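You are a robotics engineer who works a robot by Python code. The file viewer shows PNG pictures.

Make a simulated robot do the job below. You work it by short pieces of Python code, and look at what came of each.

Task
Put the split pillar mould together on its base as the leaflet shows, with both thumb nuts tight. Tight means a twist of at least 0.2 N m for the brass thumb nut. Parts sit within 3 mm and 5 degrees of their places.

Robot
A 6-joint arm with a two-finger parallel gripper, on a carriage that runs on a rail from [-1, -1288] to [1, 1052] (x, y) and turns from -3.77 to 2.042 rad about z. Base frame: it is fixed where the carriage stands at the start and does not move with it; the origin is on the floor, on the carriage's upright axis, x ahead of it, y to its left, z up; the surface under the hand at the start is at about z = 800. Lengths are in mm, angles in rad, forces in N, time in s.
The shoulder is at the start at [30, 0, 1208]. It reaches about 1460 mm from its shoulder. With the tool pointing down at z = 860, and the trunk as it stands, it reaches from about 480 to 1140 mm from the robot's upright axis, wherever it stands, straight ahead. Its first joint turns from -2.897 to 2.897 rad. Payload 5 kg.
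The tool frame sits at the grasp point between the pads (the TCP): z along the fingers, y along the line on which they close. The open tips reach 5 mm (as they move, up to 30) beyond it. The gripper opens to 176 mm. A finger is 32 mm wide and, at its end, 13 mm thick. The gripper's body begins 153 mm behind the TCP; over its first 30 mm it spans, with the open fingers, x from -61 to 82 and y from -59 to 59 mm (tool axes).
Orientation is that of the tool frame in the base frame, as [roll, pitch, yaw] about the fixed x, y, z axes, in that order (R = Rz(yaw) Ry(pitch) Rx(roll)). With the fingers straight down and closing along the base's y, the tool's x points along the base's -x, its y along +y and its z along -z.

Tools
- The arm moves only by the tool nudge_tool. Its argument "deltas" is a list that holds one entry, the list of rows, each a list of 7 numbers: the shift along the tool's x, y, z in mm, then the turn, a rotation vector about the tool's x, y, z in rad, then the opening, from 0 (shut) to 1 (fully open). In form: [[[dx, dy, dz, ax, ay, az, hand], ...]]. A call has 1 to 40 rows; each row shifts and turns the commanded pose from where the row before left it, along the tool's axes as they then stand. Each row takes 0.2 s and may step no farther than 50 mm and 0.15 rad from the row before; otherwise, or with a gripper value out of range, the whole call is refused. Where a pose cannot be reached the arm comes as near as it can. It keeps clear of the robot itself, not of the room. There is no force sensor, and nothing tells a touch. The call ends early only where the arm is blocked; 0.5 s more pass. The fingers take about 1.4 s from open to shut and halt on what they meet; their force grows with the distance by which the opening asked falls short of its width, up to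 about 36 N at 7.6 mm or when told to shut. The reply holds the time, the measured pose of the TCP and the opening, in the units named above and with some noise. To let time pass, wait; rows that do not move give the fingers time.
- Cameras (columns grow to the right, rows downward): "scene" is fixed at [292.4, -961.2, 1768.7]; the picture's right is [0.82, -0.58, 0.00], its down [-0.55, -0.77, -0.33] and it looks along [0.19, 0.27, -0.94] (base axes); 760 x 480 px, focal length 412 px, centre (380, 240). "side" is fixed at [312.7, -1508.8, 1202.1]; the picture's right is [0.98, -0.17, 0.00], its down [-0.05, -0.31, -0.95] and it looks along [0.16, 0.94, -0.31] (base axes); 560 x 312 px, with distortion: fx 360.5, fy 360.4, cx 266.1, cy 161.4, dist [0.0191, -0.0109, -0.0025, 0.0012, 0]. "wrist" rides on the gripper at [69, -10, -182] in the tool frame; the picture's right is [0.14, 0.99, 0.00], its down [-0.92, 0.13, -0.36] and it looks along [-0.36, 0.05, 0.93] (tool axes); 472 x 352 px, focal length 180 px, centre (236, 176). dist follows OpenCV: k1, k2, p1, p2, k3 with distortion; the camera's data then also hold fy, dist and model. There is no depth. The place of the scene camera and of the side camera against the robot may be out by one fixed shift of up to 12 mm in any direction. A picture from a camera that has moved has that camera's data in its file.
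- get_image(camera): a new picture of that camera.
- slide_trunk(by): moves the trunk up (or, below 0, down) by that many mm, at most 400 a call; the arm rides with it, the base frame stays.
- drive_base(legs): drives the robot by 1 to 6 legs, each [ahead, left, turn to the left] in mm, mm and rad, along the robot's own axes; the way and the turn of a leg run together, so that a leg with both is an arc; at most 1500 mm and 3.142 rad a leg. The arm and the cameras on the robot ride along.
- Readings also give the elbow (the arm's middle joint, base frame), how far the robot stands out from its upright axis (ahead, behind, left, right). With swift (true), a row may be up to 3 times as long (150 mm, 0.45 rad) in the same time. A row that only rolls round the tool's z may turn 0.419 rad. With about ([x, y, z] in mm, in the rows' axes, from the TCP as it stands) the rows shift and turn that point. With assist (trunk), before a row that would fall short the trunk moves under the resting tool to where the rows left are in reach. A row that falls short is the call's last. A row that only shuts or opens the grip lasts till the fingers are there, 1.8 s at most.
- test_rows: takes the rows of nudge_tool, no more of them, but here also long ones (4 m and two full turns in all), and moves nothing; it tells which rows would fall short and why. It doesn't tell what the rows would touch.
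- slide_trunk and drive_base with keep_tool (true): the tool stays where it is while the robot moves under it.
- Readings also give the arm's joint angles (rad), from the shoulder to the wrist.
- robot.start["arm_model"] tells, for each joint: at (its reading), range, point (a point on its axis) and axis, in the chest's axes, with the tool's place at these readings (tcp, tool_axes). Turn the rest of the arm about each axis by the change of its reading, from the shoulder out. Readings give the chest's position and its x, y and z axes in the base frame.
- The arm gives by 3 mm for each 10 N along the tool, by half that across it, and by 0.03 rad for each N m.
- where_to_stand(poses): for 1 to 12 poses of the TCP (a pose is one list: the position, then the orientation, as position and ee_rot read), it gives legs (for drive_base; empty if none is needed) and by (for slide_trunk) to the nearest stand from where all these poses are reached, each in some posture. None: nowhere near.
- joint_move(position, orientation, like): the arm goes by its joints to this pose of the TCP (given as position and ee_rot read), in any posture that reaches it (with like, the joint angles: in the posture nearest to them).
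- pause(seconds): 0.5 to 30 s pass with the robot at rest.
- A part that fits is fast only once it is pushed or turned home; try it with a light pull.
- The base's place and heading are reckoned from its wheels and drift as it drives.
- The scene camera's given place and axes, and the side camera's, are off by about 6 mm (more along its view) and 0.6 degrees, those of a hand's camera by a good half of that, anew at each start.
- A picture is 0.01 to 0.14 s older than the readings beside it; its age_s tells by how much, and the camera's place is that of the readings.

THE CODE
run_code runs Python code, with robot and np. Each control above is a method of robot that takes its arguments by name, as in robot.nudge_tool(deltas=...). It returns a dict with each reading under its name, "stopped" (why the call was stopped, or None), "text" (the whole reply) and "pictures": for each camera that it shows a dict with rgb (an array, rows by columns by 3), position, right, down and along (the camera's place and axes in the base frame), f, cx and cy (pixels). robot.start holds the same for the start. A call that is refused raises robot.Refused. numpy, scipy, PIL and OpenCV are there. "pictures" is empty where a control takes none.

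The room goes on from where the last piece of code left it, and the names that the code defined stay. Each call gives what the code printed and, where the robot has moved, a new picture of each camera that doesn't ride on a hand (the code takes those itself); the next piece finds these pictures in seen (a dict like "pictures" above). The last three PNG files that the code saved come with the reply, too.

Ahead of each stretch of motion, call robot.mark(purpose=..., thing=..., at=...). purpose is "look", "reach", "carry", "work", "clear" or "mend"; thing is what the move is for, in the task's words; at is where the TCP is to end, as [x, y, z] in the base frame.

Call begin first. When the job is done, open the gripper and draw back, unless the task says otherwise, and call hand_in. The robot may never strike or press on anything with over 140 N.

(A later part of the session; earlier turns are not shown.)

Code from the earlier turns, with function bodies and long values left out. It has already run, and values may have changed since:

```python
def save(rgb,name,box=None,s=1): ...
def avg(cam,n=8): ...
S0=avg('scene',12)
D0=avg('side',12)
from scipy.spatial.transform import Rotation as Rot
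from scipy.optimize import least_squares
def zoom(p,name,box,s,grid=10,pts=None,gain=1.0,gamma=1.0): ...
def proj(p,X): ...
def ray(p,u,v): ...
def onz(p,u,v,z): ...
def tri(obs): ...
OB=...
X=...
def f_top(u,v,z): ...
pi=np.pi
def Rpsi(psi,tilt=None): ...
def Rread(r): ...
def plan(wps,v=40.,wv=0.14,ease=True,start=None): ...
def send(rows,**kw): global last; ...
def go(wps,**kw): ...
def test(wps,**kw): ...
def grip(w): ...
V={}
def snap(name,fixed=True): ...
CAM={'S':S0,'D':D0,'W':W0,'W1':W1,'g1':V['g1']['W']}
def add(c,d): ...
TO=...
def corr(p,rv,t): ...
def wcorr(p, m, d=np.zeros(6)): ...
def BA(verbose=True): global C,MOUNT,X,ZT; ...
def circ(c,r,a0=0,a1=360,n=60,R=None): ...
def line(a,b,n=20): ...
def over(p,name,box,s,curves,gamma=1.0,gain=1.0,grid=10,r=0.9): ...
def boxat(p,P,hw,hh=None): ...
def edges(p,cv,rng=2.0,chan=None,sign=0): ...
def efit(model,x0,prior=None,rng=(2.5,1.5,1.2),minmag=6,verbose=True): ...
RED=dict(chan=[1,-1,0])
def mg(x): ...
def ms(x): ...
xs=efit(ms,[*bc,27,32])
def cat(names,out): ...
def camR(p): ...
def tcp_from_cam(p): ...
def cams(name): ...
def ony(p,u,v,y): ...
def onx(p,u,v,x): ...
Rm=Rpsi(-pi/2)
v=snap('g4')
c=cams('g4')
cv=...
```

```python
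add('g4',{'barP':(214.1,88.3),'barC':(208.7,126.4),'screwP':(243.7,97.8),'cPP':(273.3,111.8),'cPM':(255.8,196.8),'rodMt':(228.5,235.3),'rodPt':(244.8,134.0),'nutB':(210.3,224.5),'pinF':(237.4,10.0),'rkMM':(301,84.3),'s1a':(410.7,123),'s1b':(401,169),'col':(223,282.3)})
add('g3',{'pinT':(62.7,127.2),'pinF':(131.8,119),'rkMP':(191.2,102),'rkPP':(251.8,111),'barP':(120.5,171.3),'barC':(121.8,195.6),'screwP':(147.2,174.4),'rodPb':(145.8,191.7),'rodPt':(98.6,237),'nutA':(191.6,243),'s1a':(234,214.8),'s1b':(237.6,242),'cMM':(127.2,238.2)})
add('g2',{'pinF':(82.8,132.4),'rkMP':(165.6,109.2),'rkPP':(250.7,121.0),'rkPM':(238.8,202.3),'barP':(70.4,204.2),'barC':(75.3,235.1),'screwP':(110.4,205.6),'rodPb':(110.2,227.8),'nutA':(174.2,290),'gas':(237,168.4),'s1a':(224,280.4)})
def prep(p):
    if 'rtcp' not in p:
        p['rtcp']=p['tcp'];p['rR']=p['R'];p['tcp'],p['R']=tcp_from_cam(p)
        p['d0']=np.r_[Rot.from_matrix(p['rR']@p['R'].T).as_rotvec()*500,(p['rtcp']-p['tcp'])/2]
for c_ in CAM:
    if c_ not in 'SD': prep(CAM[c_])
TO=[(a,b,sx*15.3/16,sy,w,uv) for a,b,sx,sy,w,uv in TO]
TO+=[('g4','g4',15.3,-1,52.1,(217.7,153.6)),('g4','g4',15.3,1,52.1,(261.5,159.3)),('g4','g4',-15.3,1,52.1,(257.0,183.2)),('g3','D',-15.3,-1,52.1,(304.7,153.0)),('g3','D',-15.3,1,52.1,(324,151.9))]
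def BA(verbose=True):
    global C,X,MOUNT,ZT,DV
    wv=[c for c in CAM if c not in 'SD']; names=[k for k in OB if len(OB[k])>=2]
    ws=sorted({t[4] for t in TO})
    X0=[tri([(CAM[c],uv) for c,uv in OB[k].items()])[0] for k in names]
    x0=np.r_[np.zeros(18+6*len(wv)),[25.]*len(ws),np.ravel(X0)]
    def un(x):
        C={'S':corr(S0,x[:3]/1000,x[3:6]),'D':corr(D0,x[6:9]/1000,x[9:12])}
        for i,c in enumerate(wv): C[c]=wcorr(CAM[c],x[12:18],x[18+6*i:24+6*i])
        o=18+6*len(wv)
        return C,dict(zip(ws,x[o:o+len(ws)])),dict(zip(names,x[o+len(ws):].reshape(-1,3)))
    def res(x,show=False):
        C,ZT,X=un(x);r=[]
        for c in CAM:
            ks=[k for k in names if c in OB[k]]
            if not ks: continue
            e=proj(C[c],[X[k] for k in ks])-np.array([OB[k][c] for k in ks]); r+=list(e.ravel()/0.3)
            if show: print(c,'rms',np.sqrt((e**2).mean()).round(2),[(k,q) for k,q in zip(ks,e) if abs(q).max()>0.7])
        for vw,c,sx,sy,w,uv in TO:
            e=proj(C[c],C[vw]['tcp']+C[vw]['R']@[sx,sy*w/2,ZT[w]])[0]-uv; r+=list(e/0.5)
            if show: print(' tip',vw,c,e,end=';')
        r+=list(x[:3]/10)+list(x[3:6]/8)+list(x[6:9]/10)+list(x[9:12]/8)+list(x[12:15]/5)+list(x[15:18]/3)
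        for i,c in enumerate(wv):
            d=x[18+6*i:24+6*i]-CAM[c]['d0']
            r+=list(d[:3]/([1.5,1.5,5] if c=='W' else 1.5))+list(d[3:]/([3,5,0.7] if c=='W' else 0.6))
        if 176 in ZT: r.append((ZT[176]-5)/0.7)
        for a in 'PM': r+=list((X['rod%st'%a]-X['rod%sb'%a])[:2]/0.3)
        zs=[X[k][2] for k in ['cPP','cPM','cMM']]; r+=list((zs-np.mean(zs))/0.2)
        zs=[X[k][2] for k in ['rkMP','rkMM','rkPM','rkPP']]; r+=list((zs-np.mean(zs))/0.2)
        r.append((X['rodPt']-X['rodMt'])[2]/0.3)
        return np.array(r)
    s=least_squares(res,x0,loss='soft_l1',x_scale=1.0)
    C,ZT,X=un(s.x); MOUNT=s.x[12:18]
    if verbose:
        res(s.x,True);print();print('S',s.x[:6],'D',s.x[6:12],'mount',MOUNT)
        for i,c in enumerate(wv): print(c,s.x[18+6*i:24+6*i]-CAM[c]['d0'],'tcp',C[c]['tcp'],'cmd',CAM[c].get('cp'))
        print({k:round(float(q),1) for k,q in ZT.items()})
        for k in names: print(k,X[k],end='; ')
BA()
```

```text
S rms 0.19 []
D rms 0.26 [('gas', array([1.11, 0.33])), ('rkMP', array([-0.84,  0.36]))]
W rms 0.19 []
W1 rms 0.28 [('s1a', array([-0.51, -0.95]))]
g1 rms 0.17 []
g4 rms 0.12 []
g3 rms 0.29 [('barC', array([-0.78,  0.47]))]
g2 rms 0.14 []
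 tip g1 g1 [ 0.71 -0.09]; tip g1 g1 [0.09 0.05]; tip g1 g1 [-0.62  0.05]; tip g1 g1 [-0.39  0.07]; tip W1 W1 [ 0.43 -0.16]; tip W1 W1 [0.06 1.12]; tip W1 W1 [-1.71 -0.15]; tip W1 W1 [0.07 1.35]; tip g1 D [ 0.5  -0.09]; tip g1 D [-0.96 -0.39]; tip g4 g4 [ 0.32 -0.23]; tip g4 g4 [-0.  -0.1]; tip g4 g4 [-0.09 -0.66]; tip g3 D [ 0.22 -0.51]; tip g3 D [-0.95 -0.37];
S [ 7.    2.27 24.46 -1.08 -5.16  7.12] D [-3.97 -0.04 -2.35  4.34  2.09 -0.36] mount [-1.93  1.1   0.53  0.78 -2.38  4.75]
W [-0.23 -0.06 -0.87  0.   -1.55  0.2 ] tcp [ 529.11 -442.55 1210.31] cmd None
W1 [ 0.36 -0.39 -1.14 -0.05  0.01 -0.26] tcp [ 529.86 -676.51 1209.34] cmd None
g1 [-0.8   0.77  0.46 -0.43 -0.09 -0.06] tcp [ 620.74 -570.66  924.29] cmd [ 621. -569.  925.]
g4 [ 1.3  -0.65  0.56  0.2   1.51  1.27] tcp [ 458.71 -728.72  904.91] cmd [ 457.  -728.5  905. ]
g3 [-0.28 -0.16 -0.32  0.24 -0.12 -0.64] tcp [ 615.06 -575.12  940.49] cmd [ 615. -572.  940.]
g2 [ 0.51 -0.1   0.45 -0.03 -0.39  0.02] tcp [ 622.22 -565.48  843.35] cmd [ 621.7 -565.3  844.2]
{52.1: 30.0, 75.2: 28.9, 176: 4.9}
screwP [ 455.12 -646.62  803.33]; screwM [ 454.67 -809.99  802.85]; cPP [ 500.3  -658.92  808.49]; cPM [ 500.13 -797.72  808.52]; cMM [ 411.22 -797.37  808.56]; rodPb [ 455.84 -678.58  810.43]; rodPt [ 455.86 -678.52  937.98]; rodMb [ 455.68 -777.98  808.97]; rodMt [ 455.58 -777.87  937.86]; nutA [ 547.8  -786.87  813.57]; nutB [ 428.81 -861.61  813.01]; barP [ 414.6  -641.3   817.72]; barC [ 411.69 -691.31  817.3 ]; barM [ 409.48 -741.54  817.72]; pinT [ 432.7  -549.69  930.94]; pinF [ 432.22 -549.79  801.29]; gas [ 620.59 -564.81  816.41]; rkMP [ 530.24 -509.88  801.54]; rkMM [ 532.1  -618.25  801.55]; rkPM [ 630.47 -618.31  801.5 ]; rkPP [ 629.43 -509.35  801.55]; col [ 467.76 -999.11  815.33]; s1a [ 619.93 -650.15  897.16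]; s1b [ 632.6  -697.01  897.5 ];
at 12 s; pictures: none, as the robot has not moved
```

```python
def T2W(p,q): return p['tcp']+np.atleast_2d(q)@p['R'].T
cg=C['g4']
def m_(x,cg): 
    return [(cg,T2W(cg,circ(x[:3],26,120,240,40)),RED),(cg,T2W(cg,circ(x[:3]+[0,0,5],26,-60,60,40)),RED),(cg,T2W(cg,circ(x[:3],12,-70,70,30)),RED),(cg,T2W(cg,circ(x[:3]+[0,0,5],12,110,250,30)),RED)]
for n in ['g3','g4']:
    gt=efit(lambda x:m_(x,C[n]),[0,0,27],prior=[5,5,0.5])
BC=np.array([455.7,-728.25,808.5])
def ms(x):
    c=x[:3]
    return [(C['S'],circ(c,x[3],-10,75,30)),(C['S'],circ(c,x[3],105,170,30)),(C['S'],circ(c,x[4],200,255,30)),
     (C['D'],circ(c,x[3],10,70,15)),(C['D'],circ(c,x[3],110,170,15)),(C['D'],circ(c,x[4],200,255,15)),(C['D'],circ(c,x[4],300,340,15)),
     (C['g4'],circ(c,x[3],100,165,20)),(C['g4'],circ(c,x[4],100,165,20)),(C['g4'],circ(c,x[3],230,255,10)),(C['g3'],circ(c,x[3],180,260,20))]
xs=efit(ms,[*BC[:2],821,27,32])
robot.mark(purpose='carry',thing='red seal ring',at=[455.7,-728.3,857])
r=go([([455.0,-728.0,858],Rm,46,16)])
v=snap('g5');prep(v['W']);c=cams('g5');print(v['W']['tcp'])
cv=[circ(xs[:3],xs[3]),circ(xs[:3],xs[4])]+[circ(X[k],3,n=12) for k in ['rodPt','rodMt','barP','barC','barM','screwP','nutA']]
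over(c['W'],'a.png',(170,60,310,260),6,cv,gamma=0.7)
zoom(c['D'],'b.png',(235,170,300,235),16,gain=1.3)
```

```text
fit [-1.4   0.8  30.28] [(39, 0.07, 0.29), (40, 0.06, 0.31), (3, -1.12, 0.09), 0]
fit [ 0.16  0.26 27.08] [(40, 0.05, 0.22), (40, 0.11, 0.21), (30, -0.43, 0.28), (9, -0.9, 0.18)]
fit [ 455.6  -728.5   821.45   26.57   32.4 ] [(30, 0.03, 0.11), (30, 0.12, 0.18), (30, 0.08, 0.13), (14, 0.01, 0.22), (15, -0.02, 0.08), (15, 0.08, 0.15), (15, -0.17, 0.16), (20, -0.05, 0.12), (20, 0.1, 0.32), (2, -0.25, 0.1), (20, -0.02, 0.14)]
t 13.6 stopped None pos [455.5, -729.6, 857.0] cmd [ 455. -728.  858.] err [ 0.5 -1.6 -1. ] rot err mrad [-2.    1.59  4.2 ] w 52.1 q7 0.717
[ 456.38 -729.9   859.18]
at 14 s; pictures: scene, side, a.png, b.png
```

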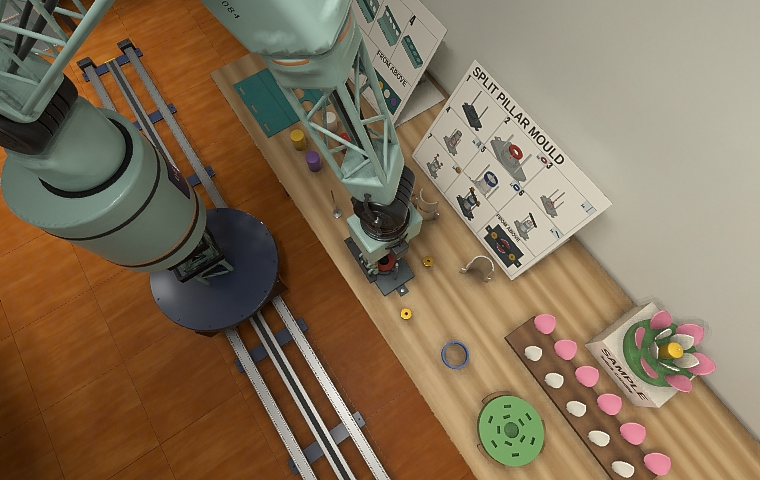

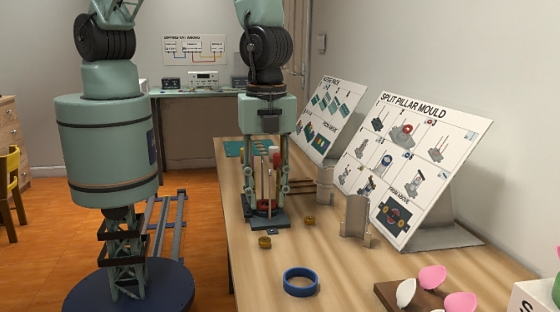

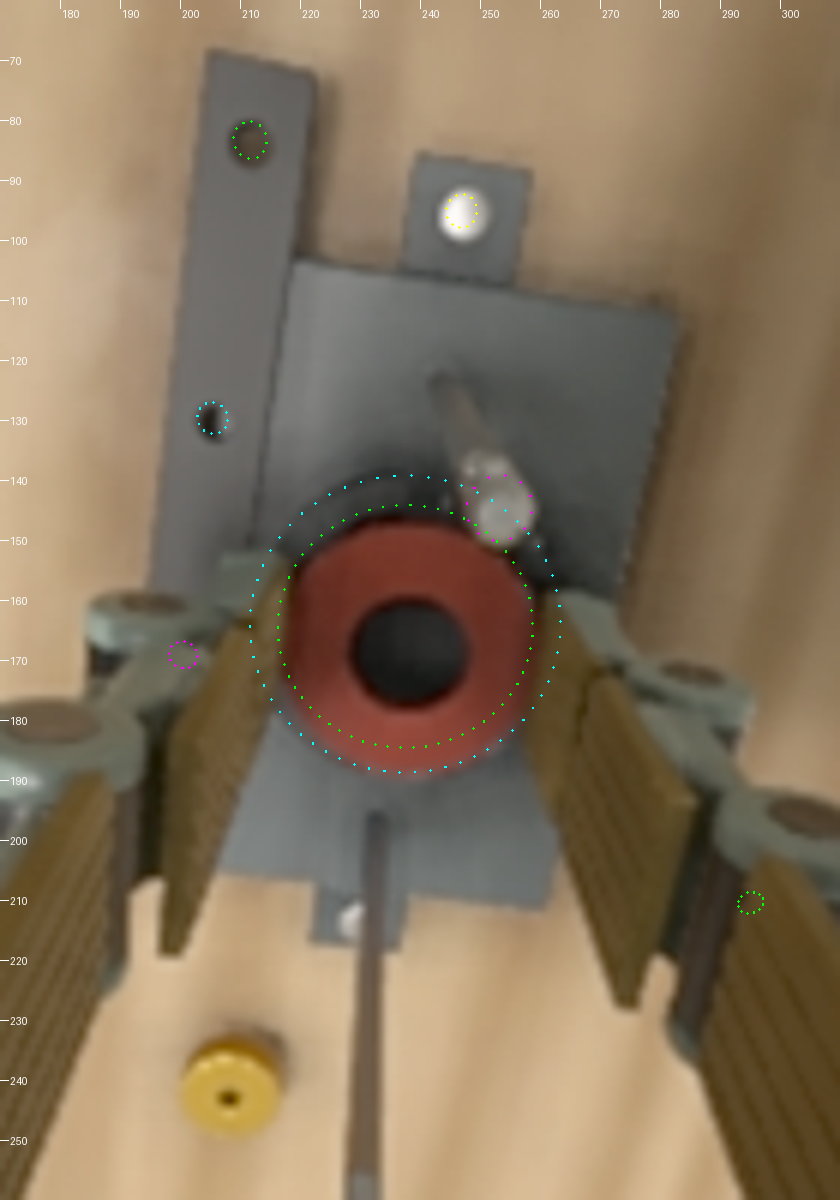

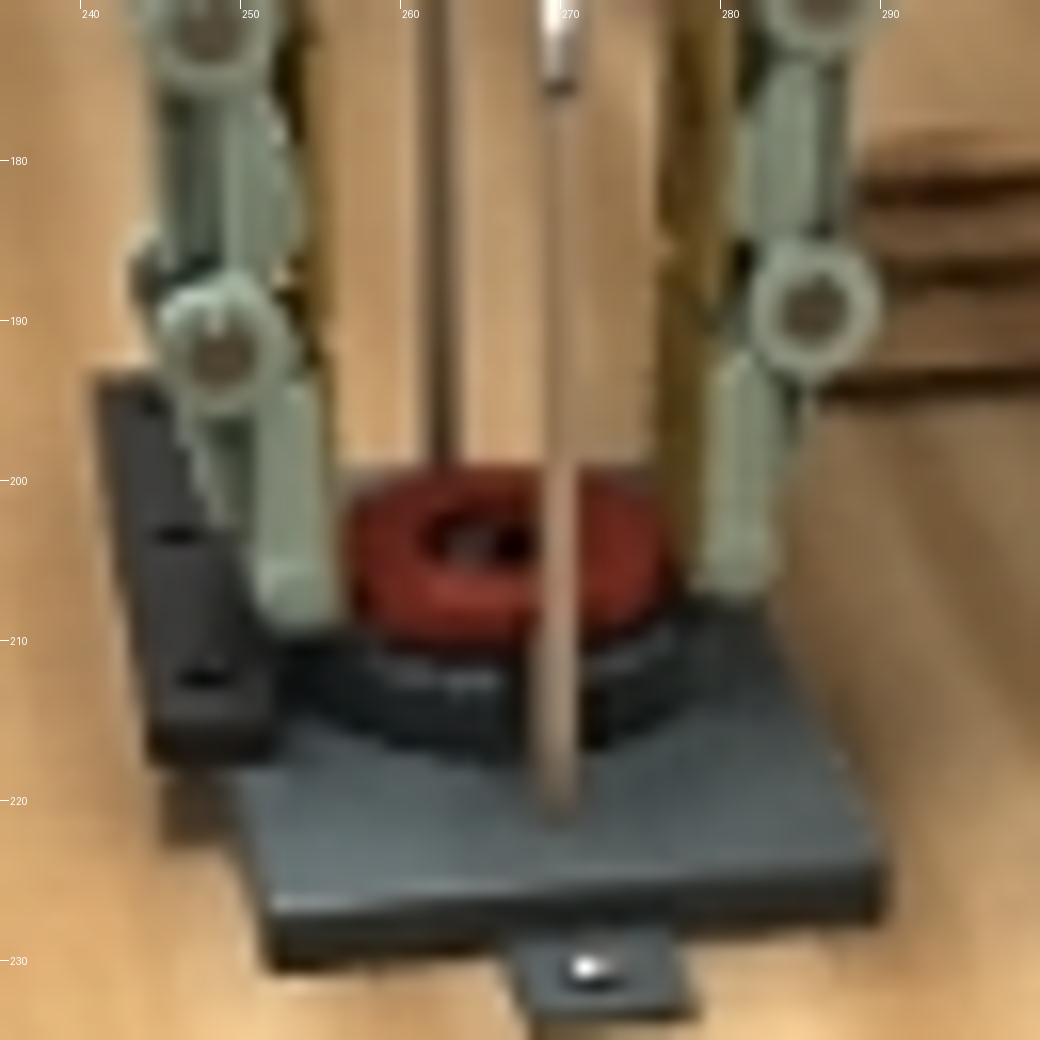

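```python
CAM['g5']=V['g5']['W']
add('g5',{'barP':(211.8,84.2),'barC':(205.5,130.5),'screwP':(247.3,95.7),'cPP':(283.8,112.3),'cPM':(261.7,211.5),'rodPt':(253.7,145.8),'nutB':(208.2,243),'rodMb':(232.7,196.7)})
BA()
print()
xs=efit(ms,[*BC[:2],821,27,32])
def m_(x,cg): 
    return [(cg,T2W(cg,circ(x[:3],26,120,240,40)),RED),(cg,T2W(cg,circ(x[:3]+[0,0,5],26,-60,10,40)),RED),(cg,T2W(cg,circ(x[:3],12,-70,70,30)),RED)]
gt=efit(lambda x:m_(x,C['g5']),[0,0,27],prior=[5,5,0.3])
print('seal top centre in world',T2W(C['g5'],gt))
cD=cams('g5')['D']
def m2(x): return [(cD,circ(x,26,60,130,20),RED),(cD,circ(x-[0,0,5],26,200,265,20),RED),(cD,circ(x-[0,0,5],26,290,320,10),RED)]
efit(m2,T2W(C['g5'],gt)[0],prior=[5,0.3,5])
```

```text
S rms 0.19 []
D rms 0.27 [('gas', array([1.12, 0.33])), ('rkMP', array([-0.84,  0.36]))]
W rms 0.2 []
W1 rms 0.27 [('s1a', array([-0.5 , -0.93]))]
g1 rms 0.18 []
g4 rms 0.12 []
g3 rms 0.29 [('barC', array([-0.79,  0.51]))]
g2 rms 0.14 []
g5 rms 0.17 []
 tip g1 g1 [ 0.72 -0.11]; tip g1 g1 [0.08 0.04]; tip g1 g1 [-0.62  0.06]; tip g1 g1 [-0.39  0.08]; tip W1 W1 [ 0.43 -0.2 ]; tip W1 W1 [0.06 1.08]; tip W1 W1 [-1.7  -0.12]; tip W1 W1 [0.07 1.38]; tip g1 D [ 0.52 -0.09]; tip g1 D [-0.94 -0.38]; tip g4 g4 [ 0.32 -0.24]; tip g4 g4 [-0.   -0.09]; tip g4 g4 [-0.09 -0.65]; tip g3 D [ 0.24 -0.51]; tip g3 D [-0.93 -0.36];
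S [ 7.07  2.07 25.17 -1.12 -5.59  7.29] D [-4.18 -0.32 -1.82  4.66  1.85 -0.2 ] mount [-1.49  1.26  0.25  0.74 -2.31  4.74]
W [-0.24 -0.07 -0.58 -0.1  -1.48  0.24] tcp [ 529.01 -442.48 1210.35] cmd None
W1 [ 0.36 -0.45 -0.93 -0.03  0.01 -0.21] tcp [ 529.87 -676.51 1209.39] cmd None
g1 [-1.01  0.69  0.52 -0.44 -0.14 -0.05] tcp [ 620.73 -570.71  924.29] cmd [ 621. -569.  925.]
g4 [ 1.01 -0.99  0.93  0.2   1.36  1.39] tcp [ 458.72 -728.87  905.03] cmd [ 457.  -728.5  905. ]
g3 [-0.44 -0.22 -0.25  0.24 -0.17 -0.63] tcp [ 615.06 -575.17  940.5 ] cmd [ 615. -572.  940.]
g2 [ 0.46 -0.1   0.59 -0.05 -0.46  0.02] tcp [ 622.2  -565.55  843.35] cmd [ 621.7 -565.3  844.2]
g5 [ 0.59  0.41 -0.6   0.02  0.15 -0.09] tcp [ 455.95 -729.6   858.01] cmd [ 455. -728.  858.]
{52.1: 30.0, 75.2: 28.9, 176: 4.9}
screwP [ 455.07 -646.82  803.29]; screwM [ 454.74 -810.21  802.88]; cPP [ 500.46 -658.95  808.46]; cPM [ 500.41 -797.72  808.48]; cMM [ 411.25 -797.61  808.54]; rodPb [ 455.82 -678.73  810.43]; rodPt [ 455.82 -678.65  937.95]; rodMb [ 455.69 -778.36  809.28]; rodMt [ 455.62 -778.19  937.83]; nutA [ 547.86 -787.    813.57]; nutB [ 428.82 -861.86  813.09]; barP [ 414.47 -641.63  817.63]; barC [ 411.61 -691.62  817.27]; barM [ 409.49 -741.78  817.73]; pinT [ 432.61 -549.84  930.9 ]; pinF [ 432.12 -549.95  801.27]; gas [ 620.56 -564.88  816.41]; rkMP [ 530.16 -509.98  801.52]; rkMM [ 532.07 -618.37  801.53]; rkPM [ 630.46 -618.37  801.48]; rkPP [ 629.37 -509.4   801.53]; col [ 467.94 -999.34  815.42]; s1a [ 619.96 -650.2   897.17]; s1b [ 632.64 -697.06  897.52]; 
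fit [ 455.62 -728.71  821.47   26.59   32.43] [(30, 0.03, 0.11), (30, 0.11, 0.19), (30, 0.08, 0.13), (14, 0.01, 0.22), (15, -0.02, 0.08), (15, 0.09, 0.16), (15, -0.19, 0.17), (20, -0.06, 0.12), (20, 0.11, 0.32), (1, -0.17, 0.0), (20, -0.03, 0.14)]
fit [-0.06  0.19 26.92] [(40, 0.0, 0.14), (40, 0.0, 0.27), (30, -0.11, 0.16)]
seal top centre in world [[ 456.11 -729.69  831.09]]
fit [ 456.02 -729.67  831.24] [(13, -0.34, 0.29), (20, -0.04, 0.18), (10, -0.07, 0.06)]
at 14 s; pictures: none, as the robot has not moved
```

```python
robot.mark(purpose='carry',thing='red seal ring',at=[455.7,-728.5,851.5])
r=go([([454.6,-726.8,854.5],Rm,46,4),([454.6,-726.8,851.5],Rm,46,4)],ease=False)
v=snap('g6');prep(v['W']);c=cams('g6');print(v['W']['tcp'])
def blob(p,P,r):
    # refine the picture place of a round mark of radius r at world point P
    x=efit(lambda x:[(p,circ([x[0],x[1],P[2]],x[2],n=30))],[P[0],P[1],r],prior=[5,5,0.5],verbose=False,rng=(2.5,1.5,1))
    return proj(p,[x[0],x[1],P[2]])[0],x
def rect(cx,cy,z,a,b,n=25):
    return [line([cx-a,cy+b,z],[cx+a,cy+b,z],n),line([cx+a,cy+b,z],[cx+a,cy-b,z],n),line([cx+a,cy-b,z],[cx-a,cy-b,z],n),line([cx-a,cy-b,z],[cx-a,cy+b,z],n)]
# landmark curves near the base, seen from straight above
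def base_curves(bar=True):
    cx,cy=455.8,-728.4
    L=[line([cx+44.6,cy+66,808.5],[cx+44.6,cy+22,808.5],25),line([cx+15,cy-69.3,808.5],[cx+42,cy-69.3,808.5],15),line([cx-42,cy-69.3,808.5],[cx-15,cy-69.3,808.5],15),
       line([cx-25,cy+69.4,808.5],[cx+42,cy+69.4,808.5],25),circ(X['screwP']-[0,0,0.7],4.3,n=24)]
    if bar: L+=[circ(X['barP'],3.6,n=24)]
    return L
def pnp(p,curves,prior=(1.5,1.5,1.5,1.5,1.5,1.5),verbose=True):
    prep(p)
    d=efit(lambda d:[(wcorr(p,MOUNT,d),cv) for cv in curves],p['d0'],prior=prior,verbose=verbose)
    q=wcorr(p,MOUNT,d)
    if verbose: print('tcp',q['tcp'],'cmd',p['cp'],'tilt mrad',Rot.from_matrix(q['R']@p['cR'].T).as_rotvec()*1000)
    return q
for n in ['g4','g5','g6']:
    q=pnp(V[n]['W'],base_curves())
print(T2W(q,gt))
over(q,'a.png',(170,60,310,260),6,base_curves()+[circ(xs[:3],xs[3]),circ(xs[:3],xs[4])],gamma=0.7)
zoom(c['D'],'b.png',(235,170,300,235),16,gain=1.3)
```

```text
t 14.1 stopped None pos [454.4, -728.3, 853.8] cmd [ 454.6 -726.8  851.5] err [-0.2 -1.5  2.3] rot err mrad [-5.    0.58  5.2 ] w 52.1 q7 0.724
[ 455.34 -728.74  853.96]
fit [ 0.23  0.71 -0.34 -0.21  2.26 -0.41] [(24, 0.12, 0.4), (15, -0.01, 0.14), (14, 0.07, 0.37), (25, 0.24, 0.59), (24, 0.04, 0.13), (24, 0.34, 0.17)]
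tcp [ 458.31 -728.51  903.56] cmd [ 457.  -728.5  905. ] tilt mrad [-2.48  1.78  2.83]
fit [-0.58  0.13 -1.35 -0.68  0.61 -2.13] [(25, 0.06, 0.22), (15, -0.06, 0.16), (13, 0.03, 0.35), (24, 0.47, 0.57), (24, -0.01, 0.13), (24, 0.37, 0.13)]
tcp [ 455.69 -729.28  857.05] cmd [ 455. -728.  858.] tilt mrad [-1.87  0.58  2.42]
fit [ 0.27 -0.62  0.67 -0.05  0.88 -0.62] [(25, 0.1, 0.29), (15, -0.04, 0.14), (14, 0.08, 0.17), (20, 0.35, 0.66), (24, 0.06, 0.13), (24, 0.23, 0.13)]
tcp [ 455.29 -727.86  853.34] cmd [ 454.6 -726.8  851.5] tilt mrad [-5.07 -0.19  3.86]
[[ 455.49 -728.06  826.42]]
at 14 s; pictures: scene, side, a.png, b.png
```

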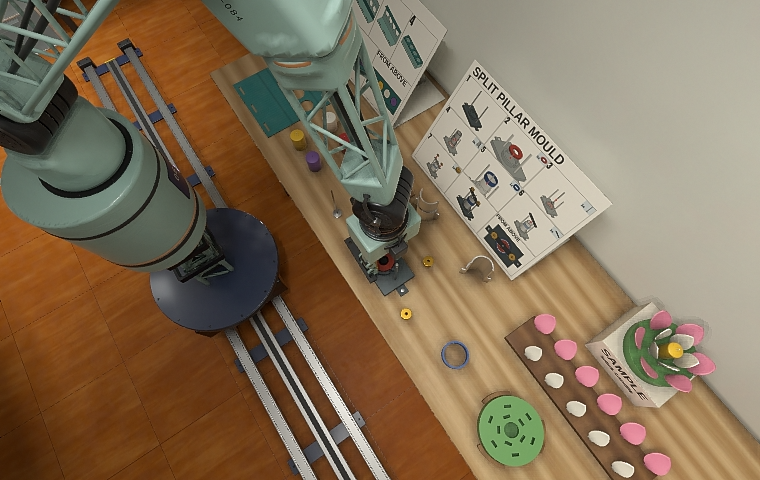

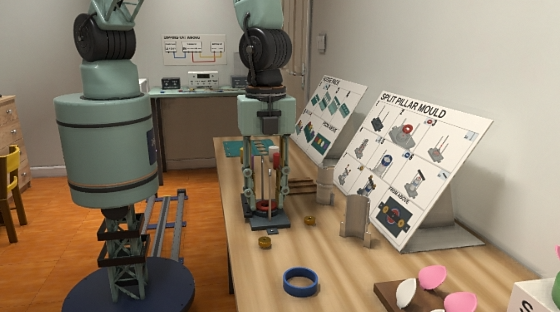

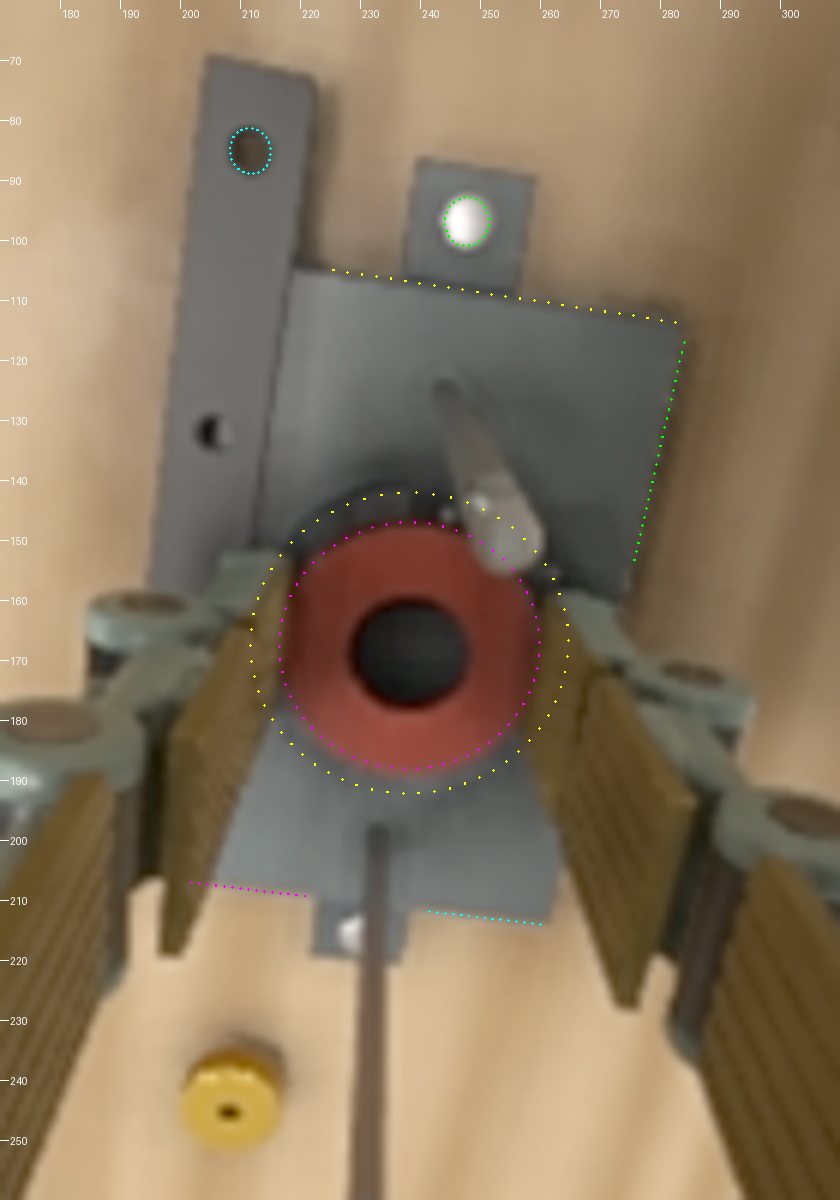

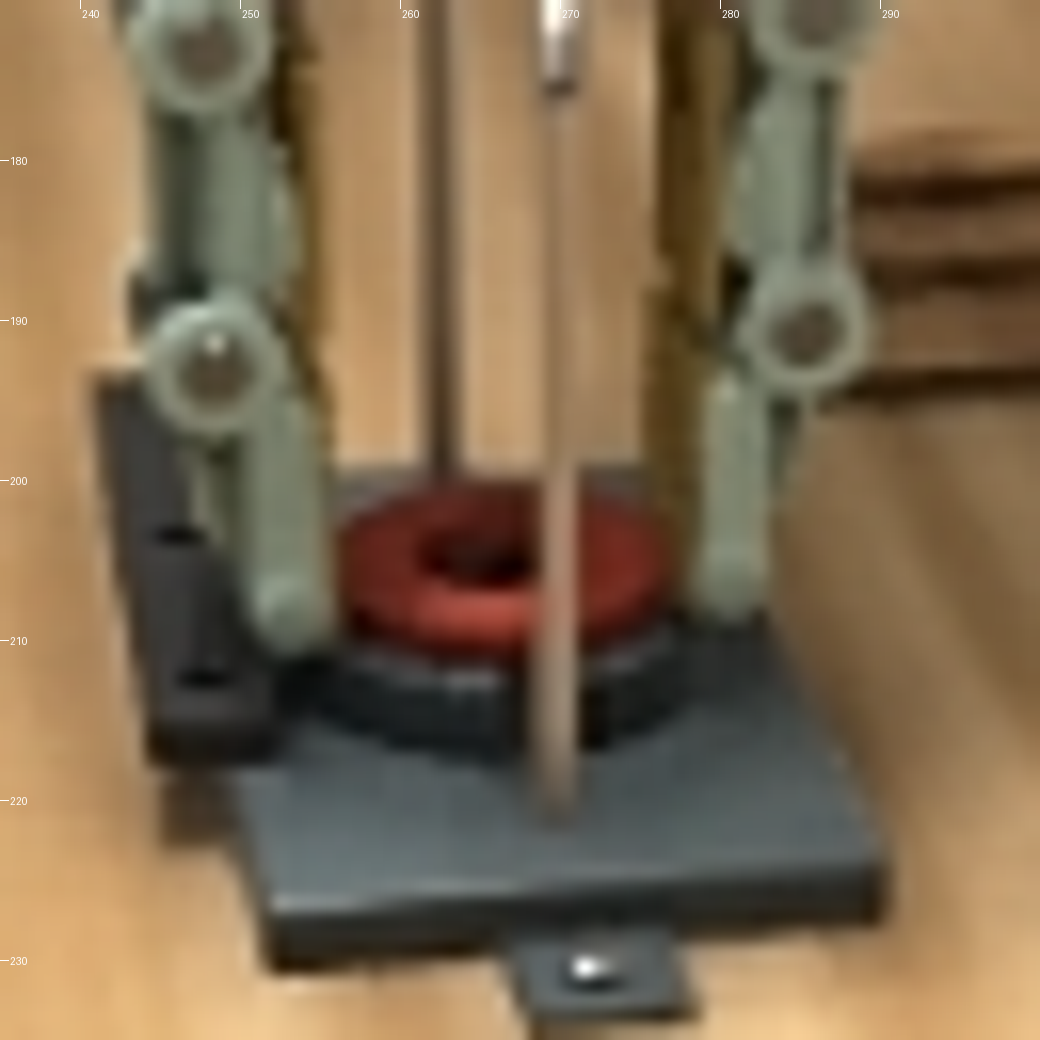

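```python
v=snap('g6b');prep(v['W']);print(v['W']['tcp'],v['W']['std'],V['g6']['W']['std'],V['g5']['W']['std'])
q=pnp(v['W'],base_curves()); gt2=efit(lambda x:m_(x,q),[0,0,27],prior=[5,5,0.3]); print(T2W(q,gt2))
```

```text
[ 455.34 -728.74  853.96] 4.23420018252946 2.410660636640097 4.493036549162568
fit [ 0.25 -0.47  0.34 -0.05  0.86 -0.63] [(25, 0.08, 0.25), (15, -0.03, 0.13), (14, 0.06, 0.16), (21, 0.23, 0.67), (24, 0.06, 0.12), (24, 0.23, 0.13)]
tcp [ 455.29 -727.87  853.34] cmd [ 454.6 -726.8  851.5] tilt mrad [-5.08 -0.05  3.53]
fit [-0.13  0.27 26.92] [(40, -0.0, 0.16), (40, 0.01, 0.3), (30, -0.15, 0.12)]
[[ 455.56 -728.14  826.42]]
at 14 s; pictures: none, as the robot has not moved
```

```python
def go2(wps,settle=1,**kw):
    rows=plan(wps,**kw); rows+=[[0,0,0,0,0,0,rows[-1][6]]]*settle
    return send(rows)
r=go2([([454.7,-727.2,850.0],Rm,46,4)])
v=snap('g7');prep(v['W'])
q=pnp(v['W'],base_curves()); gt2=efit(lambda x:m_(x,q),[0,0,27],prior=[5,5,0.3]); print(T2W(q,gt2))
over(q,'a.png',(195,120,285,215),11,[circ(xs[:3],xs[3]),circ(xs[:3],xs[4])],gamma=0.6)
zoom(cams('g7')['D'],'b.png',(235,170,300,235),16,gain=1.3)
```

```text
t 14.6 stopped None pos [454.4, -728.4, 853.8] cmd [ 454.7 -727.2  850. ] err [-0.3 -1.2  3.8] rot err mrad [-1.    0.59  5.2 ] w 52.1 q7 0.71
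fit [-0.77 -0.22  0.15 -0.05  0.83  0.49] [(25, 0.14, 0.25), (15, -0.03, 0.13), (14, 0.08, 0.18), (21, 0.5, 0.54), (24, 0.02, 0.15), (24, 0.37, 0.16)]
tcp [ 455.21 -727.96  853.57] cmd [ 454.7 -727.2  850. ] tilt mrad [-0.46 -0.21  5.4 ]
fit [-0.23  0.23 27.07] [(40, 0.01, 0.13), (40, 0.01, 0.28), (30, -0.13, 0.11)]
[[ 455.45 -728.2   826.49]]
at 15 s; pictures: scene, side, a.png, b.png
```

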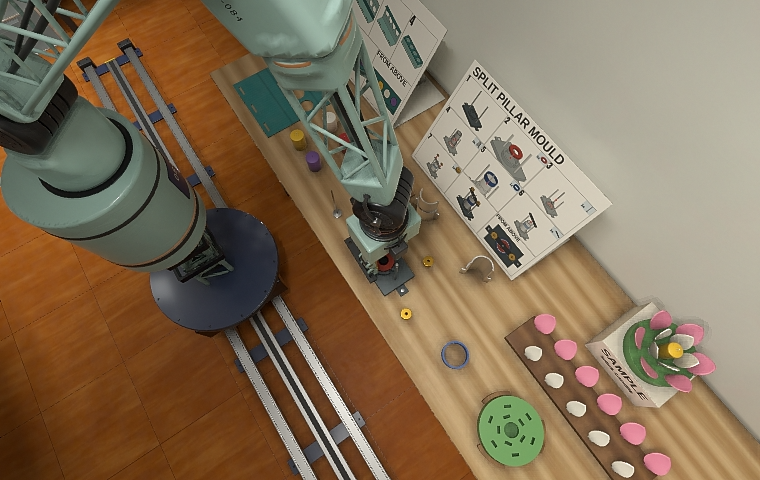

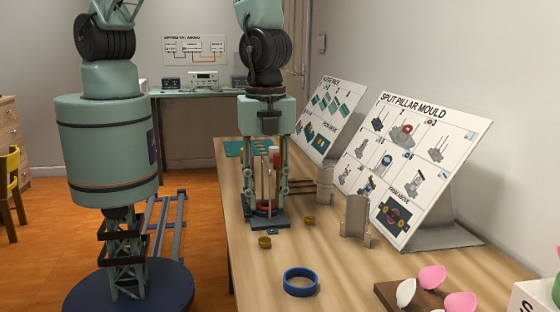

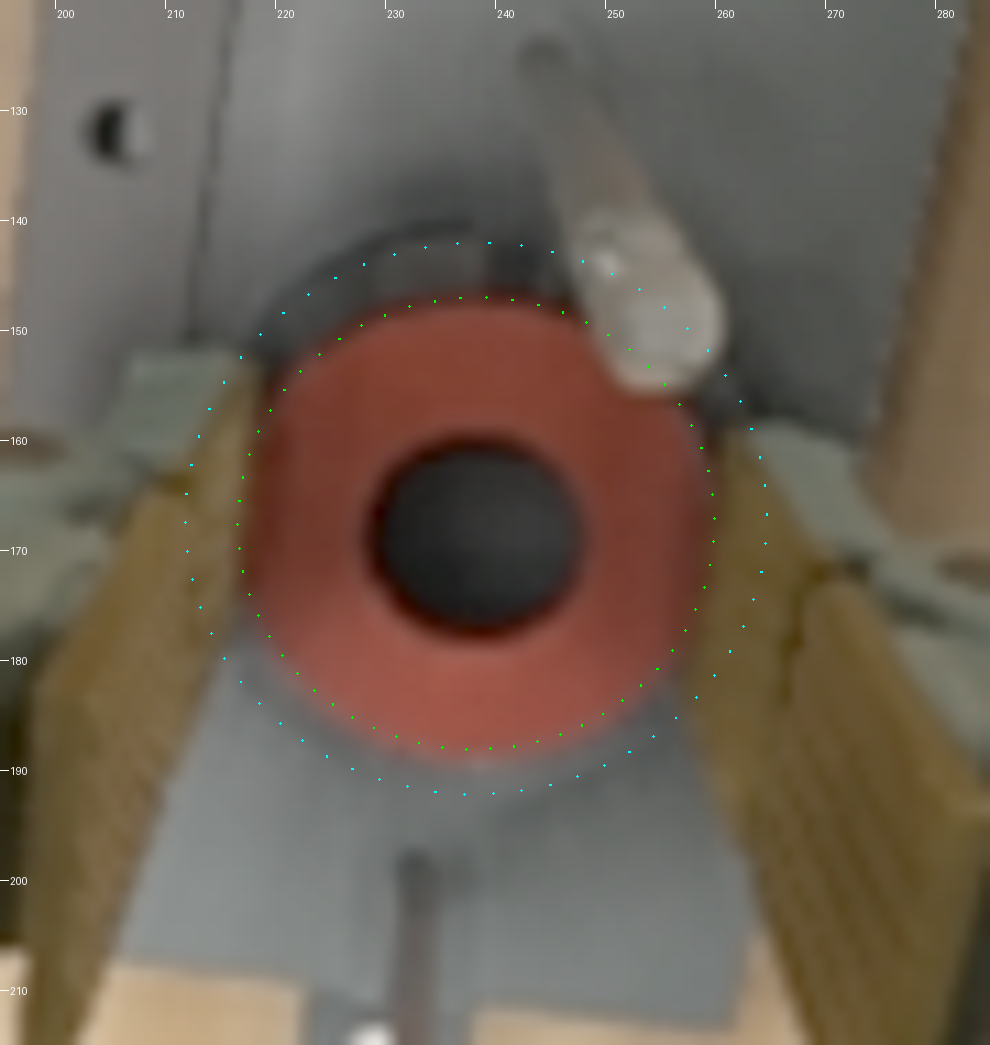

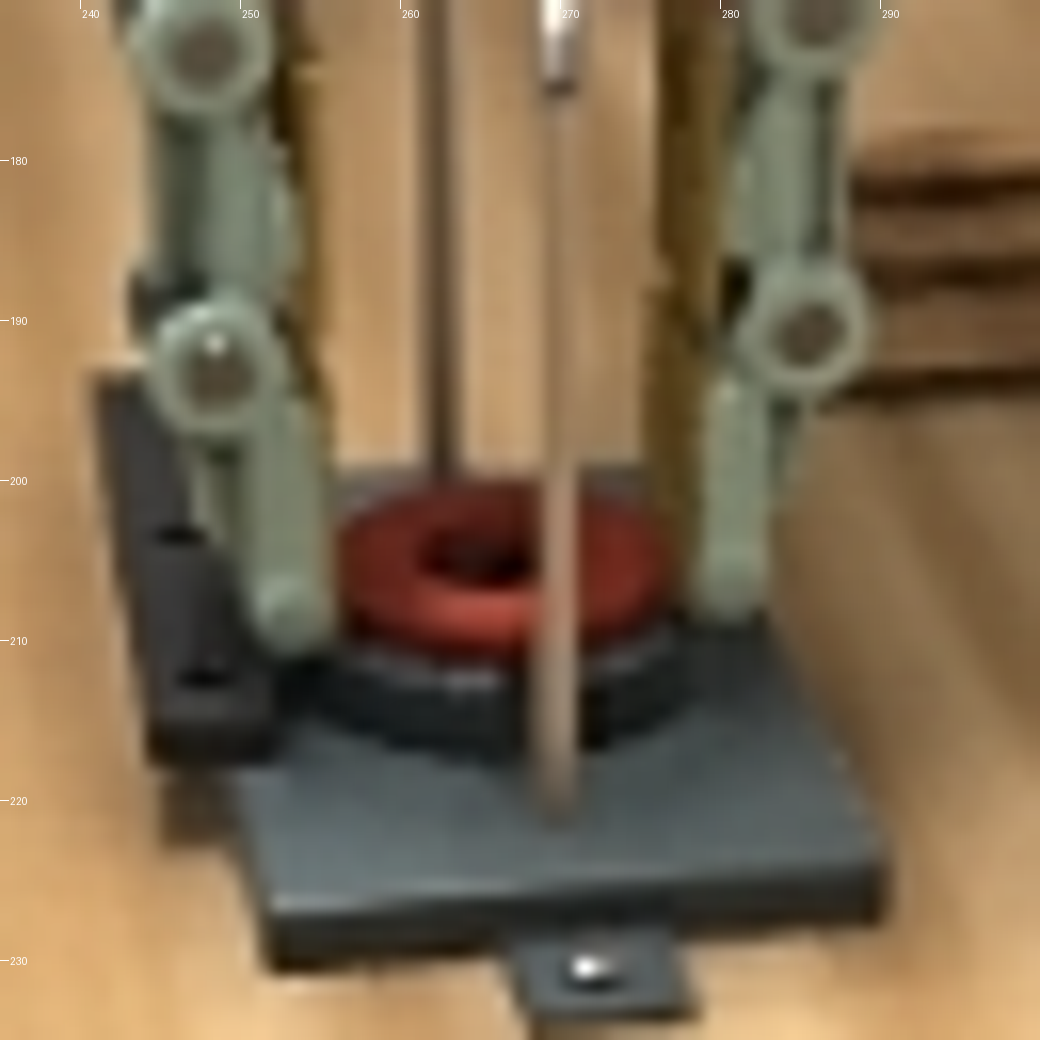

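```python
robot.mark(purpose='clear',thing='red seal ring',at=[455.5,-728,875])
go([([454.7,-727.2,853.2],Rm,46,4)])
grip(58)
r=go2([([454.7,-727.2,885],Rm,58,20)])
v=snap('g8');prep(v['W'])
q=pnp(v['W'],base_curves())
over(q,'a.png',(195,110,285,205),11,[circ(xs[:3],xs[3]),circ(xs[:3],xs[4])],gamma=0.6)
zoom(cams('g8')['D'],'b.png',(235,170,300,235),16,gain=1.3)
```

```text
t 15.2 stopped None pos [455.2, -728.6, 852.6] cmd [ 454.7 -727.2  853.2] err [ 0.5 -1.4 -0.6] rot err mrad [-1.    0.59  3.2 ] w 52.1 q7 0.714
t 15.8 stopped None pos [455.0, -727.1, 853.5] cmd [ 454.7 -727.2  853.2] err [0.3 0.1 0.3] rot err mrad [-6.    1.58  3.2 ] w 58.4 q7 0.728
t 17.0 stopped None pos [454.1, -728.2, 884.5] cmd [ 454.7 -727.2  885. ] err [-0.6 -1.  -0.5] rot err mrad [-6.    1.58  3.2 ] w 58.1 q7 0.724
fit [-0.9   0.05 -2.79 -0.05  1.26 -0.56] [(25, 0.05, 0.34), (15, -0.02, 0.15), (15, 0.07, 0.19), (25, 0.4, 0.58), (24, 0.02, 0.12), (24, 0.37, 0.1)]
tcp [ 455.68 -728.42  883.43] cmd [ 454.7 -727.2  885. ] tilt mrad [-5.33  1.03  0.26]
at 17 s; pictures: scene, side, a.png, b.png
```

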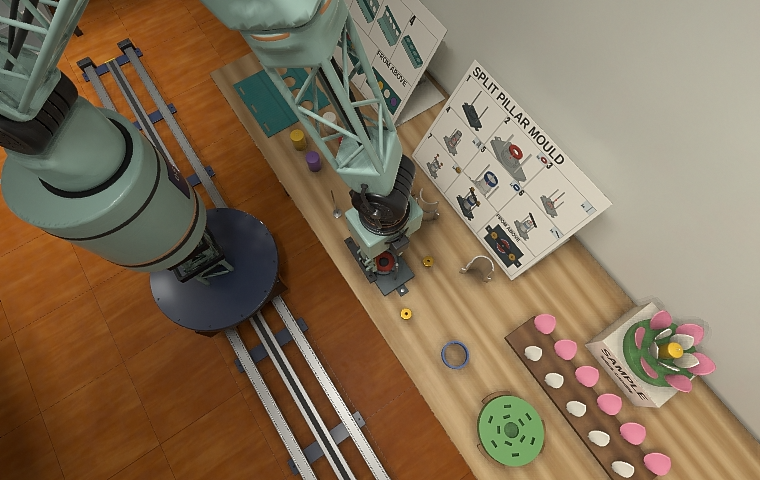

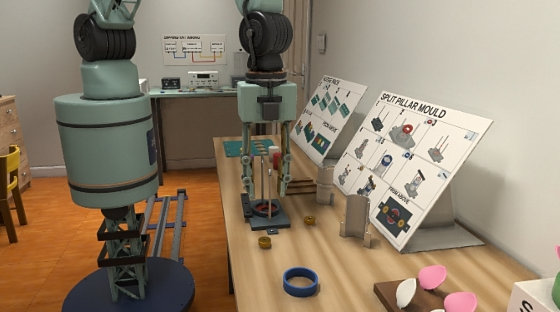

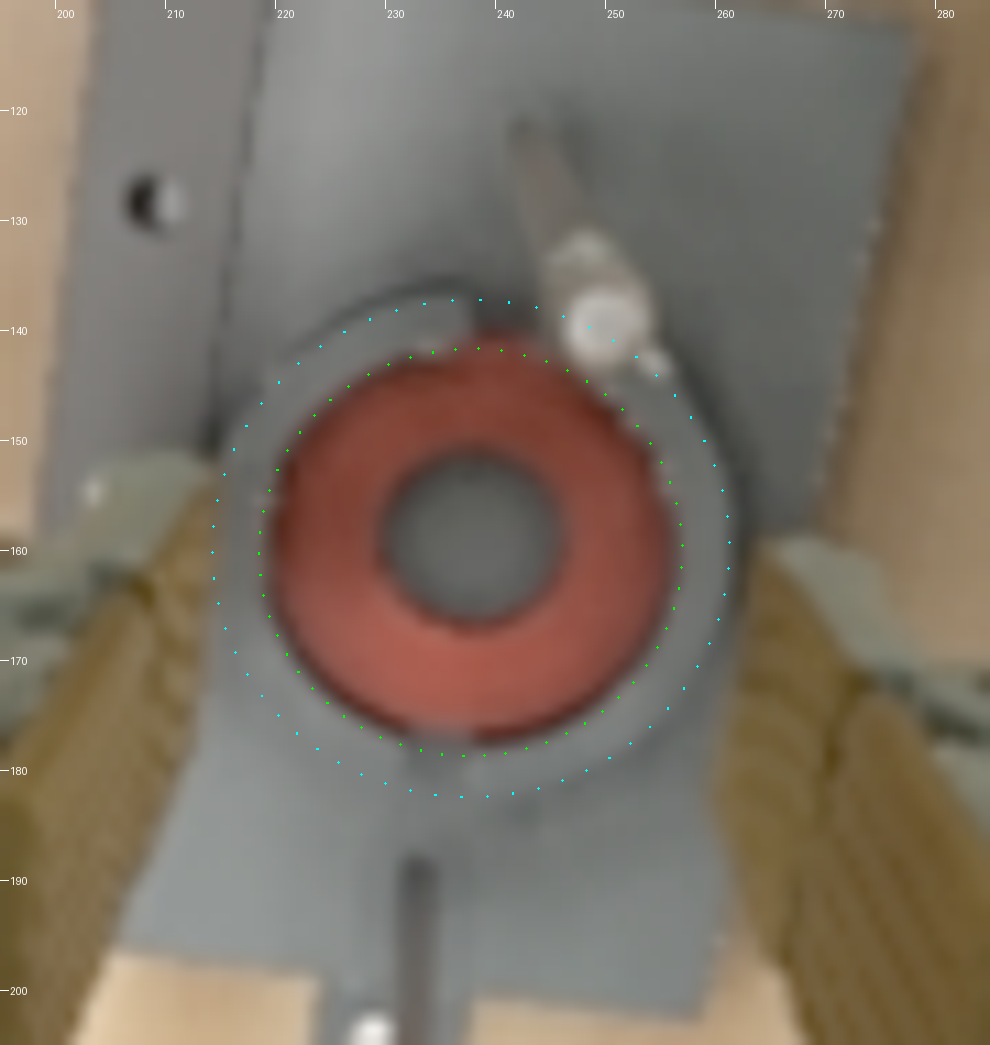

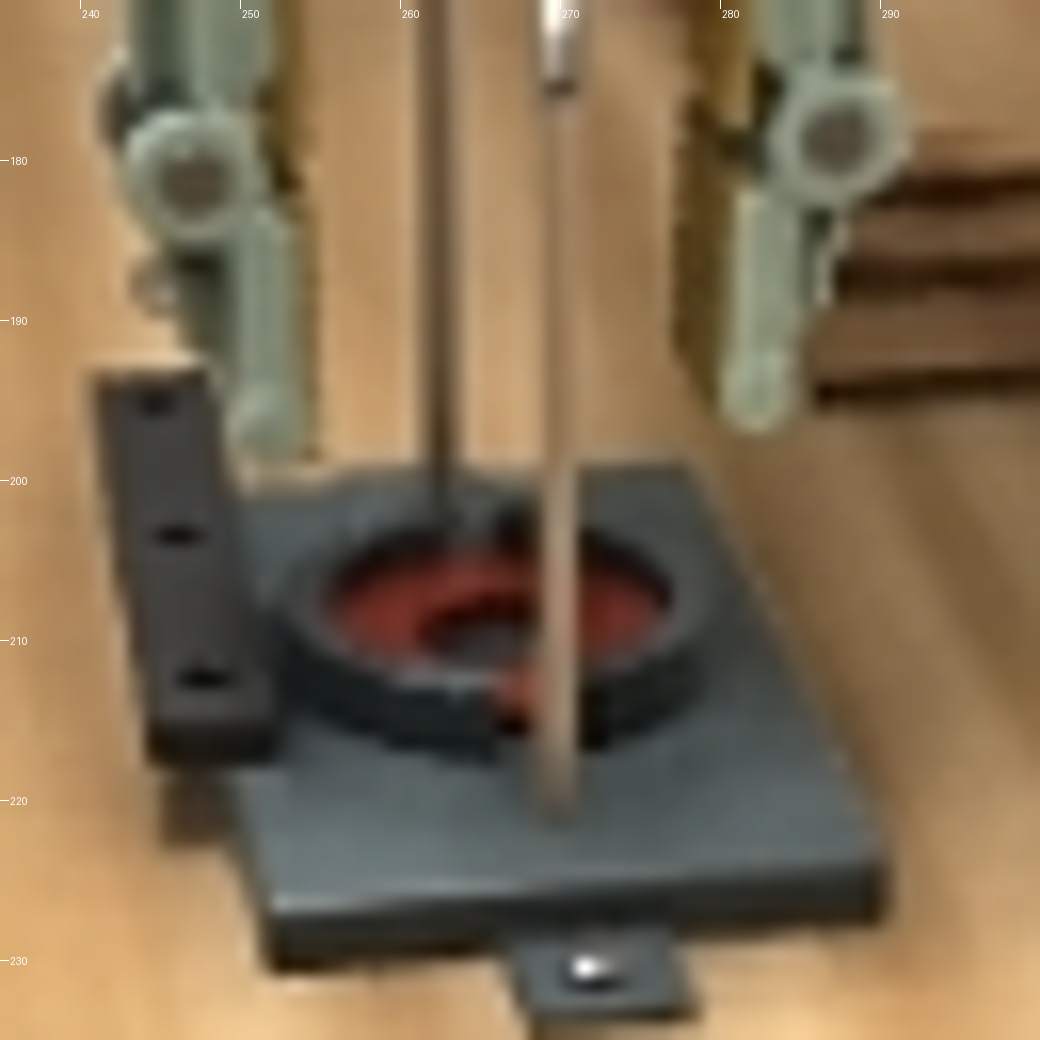

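```python
q8=q;cD=cams('g8')['D'];cS=cams('g8')['S']
def mgs(x):
    R=Rot.from_rotvec([x[3]/1000,x[4]/1000,0]).as_matrix();c=x[:3]
    return [(q8,circ(c,x[5],R=R),RED),(q8,circ(c,26,200,340,30,R=R),RED),(cD,circ(c,26,80,170,20,R=R),RED),(cD,circ(c,26,10,45,10,R=R),RED),(cD,circ(c,x[5],80,200,20,R=R),RED)]
xgs=efit(mgs,[455.6,-728.4,813.5,0,0,12],prior=[5,5,5,100,100,1])
over(cD,'t1.png',(248,194,284,224),20,[circ(xgs[:3],26),circ(xgs[:3],12),circ([455.6,-728.5,821.5],32.4)],gain=1.4)
def vsil(p,a,b,r,n=25):
    a=np.array(a,float);b=np.array(b,float);ax=(b-a)/np.linalg.norm(b-a)
    s=np.cross(ax,(a+b)/2-p['position']);s/=np.linalg.norm(s)
    return [line(a+s*r,b+s*r,n),line(b-s*r,a-s*r,n)]
def mp(x):
    o=[]
    for n in ['g1','g2','g3']:
        o+=[(C[n],circ([x[0],x[1],x[2]],x[3],200,340,20)),(C[n],circ([x[0],x[1],x[2]],x[3],20,150,20))]
        o+=[(C[n],l) for l in vsil(C[n],[x[0],x[1],830],[x[0],x[1],858 if n=='g2' else 915],x[4])]
    o+=[(C['g4'],circ(x[:3],x[3],190,350,20))]
    o+=[(C['D'],l) for l in vsil(C['D'],[x[0],x[1],812],[x[0],x[1],848],x[4])]
    return o
xp=efit(mp,[432.3,-549.9,800.5,11,2])
cv=[circ(xp[:3],xp[3]),circ([xp[0],xp[1],798.5],xp[3]),circ([xp[0],xp[1],931],xp[4],n=10)]
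over(C['D'],'t2.png',(232,136,262,196),12,cv)
cat(['t1.png','t2.png'],'a.png')
over(C['g2'],'t1.png',(62,112,102,152),16,cv);over(C['g1'],'t2.png',(30,114,70,154),16,cv,gamma=0.7)
cat(['t1.png','t2.png'],'b.png')
```

```text
fit [ 455.68 -727.57  815.97  -67.03   -6.55   11.9 ] [(60, 0.03, 0.17), (30, 0.12, 0.21), (20, -0.05, 0.25), (10, -0.05, 0.17), (9, -0.93, 0.28)]
fit [ 432.21 -549.96  800.2    10.87    1.89] [(15, 0.27, 0.29), (17, -0.14, 0.14), (25, -0.12, 0.25), (25, 0.07, 0.25), (17, 0.51, 0.66), (14, 0.22, 0.43), (25, 0.18, 0.09), (25, -0.13, 0.13), (15, 0.38, 0.19), (19, -0.1, 0.12), (25, -0.07, 0.18), (25, 0.14, 0.19), (20, -0.07, 0.13), (25, -0.28, 0.08), (16, -0.29, 0.04)]
at 17 s; pictures: a.png, b.png
```

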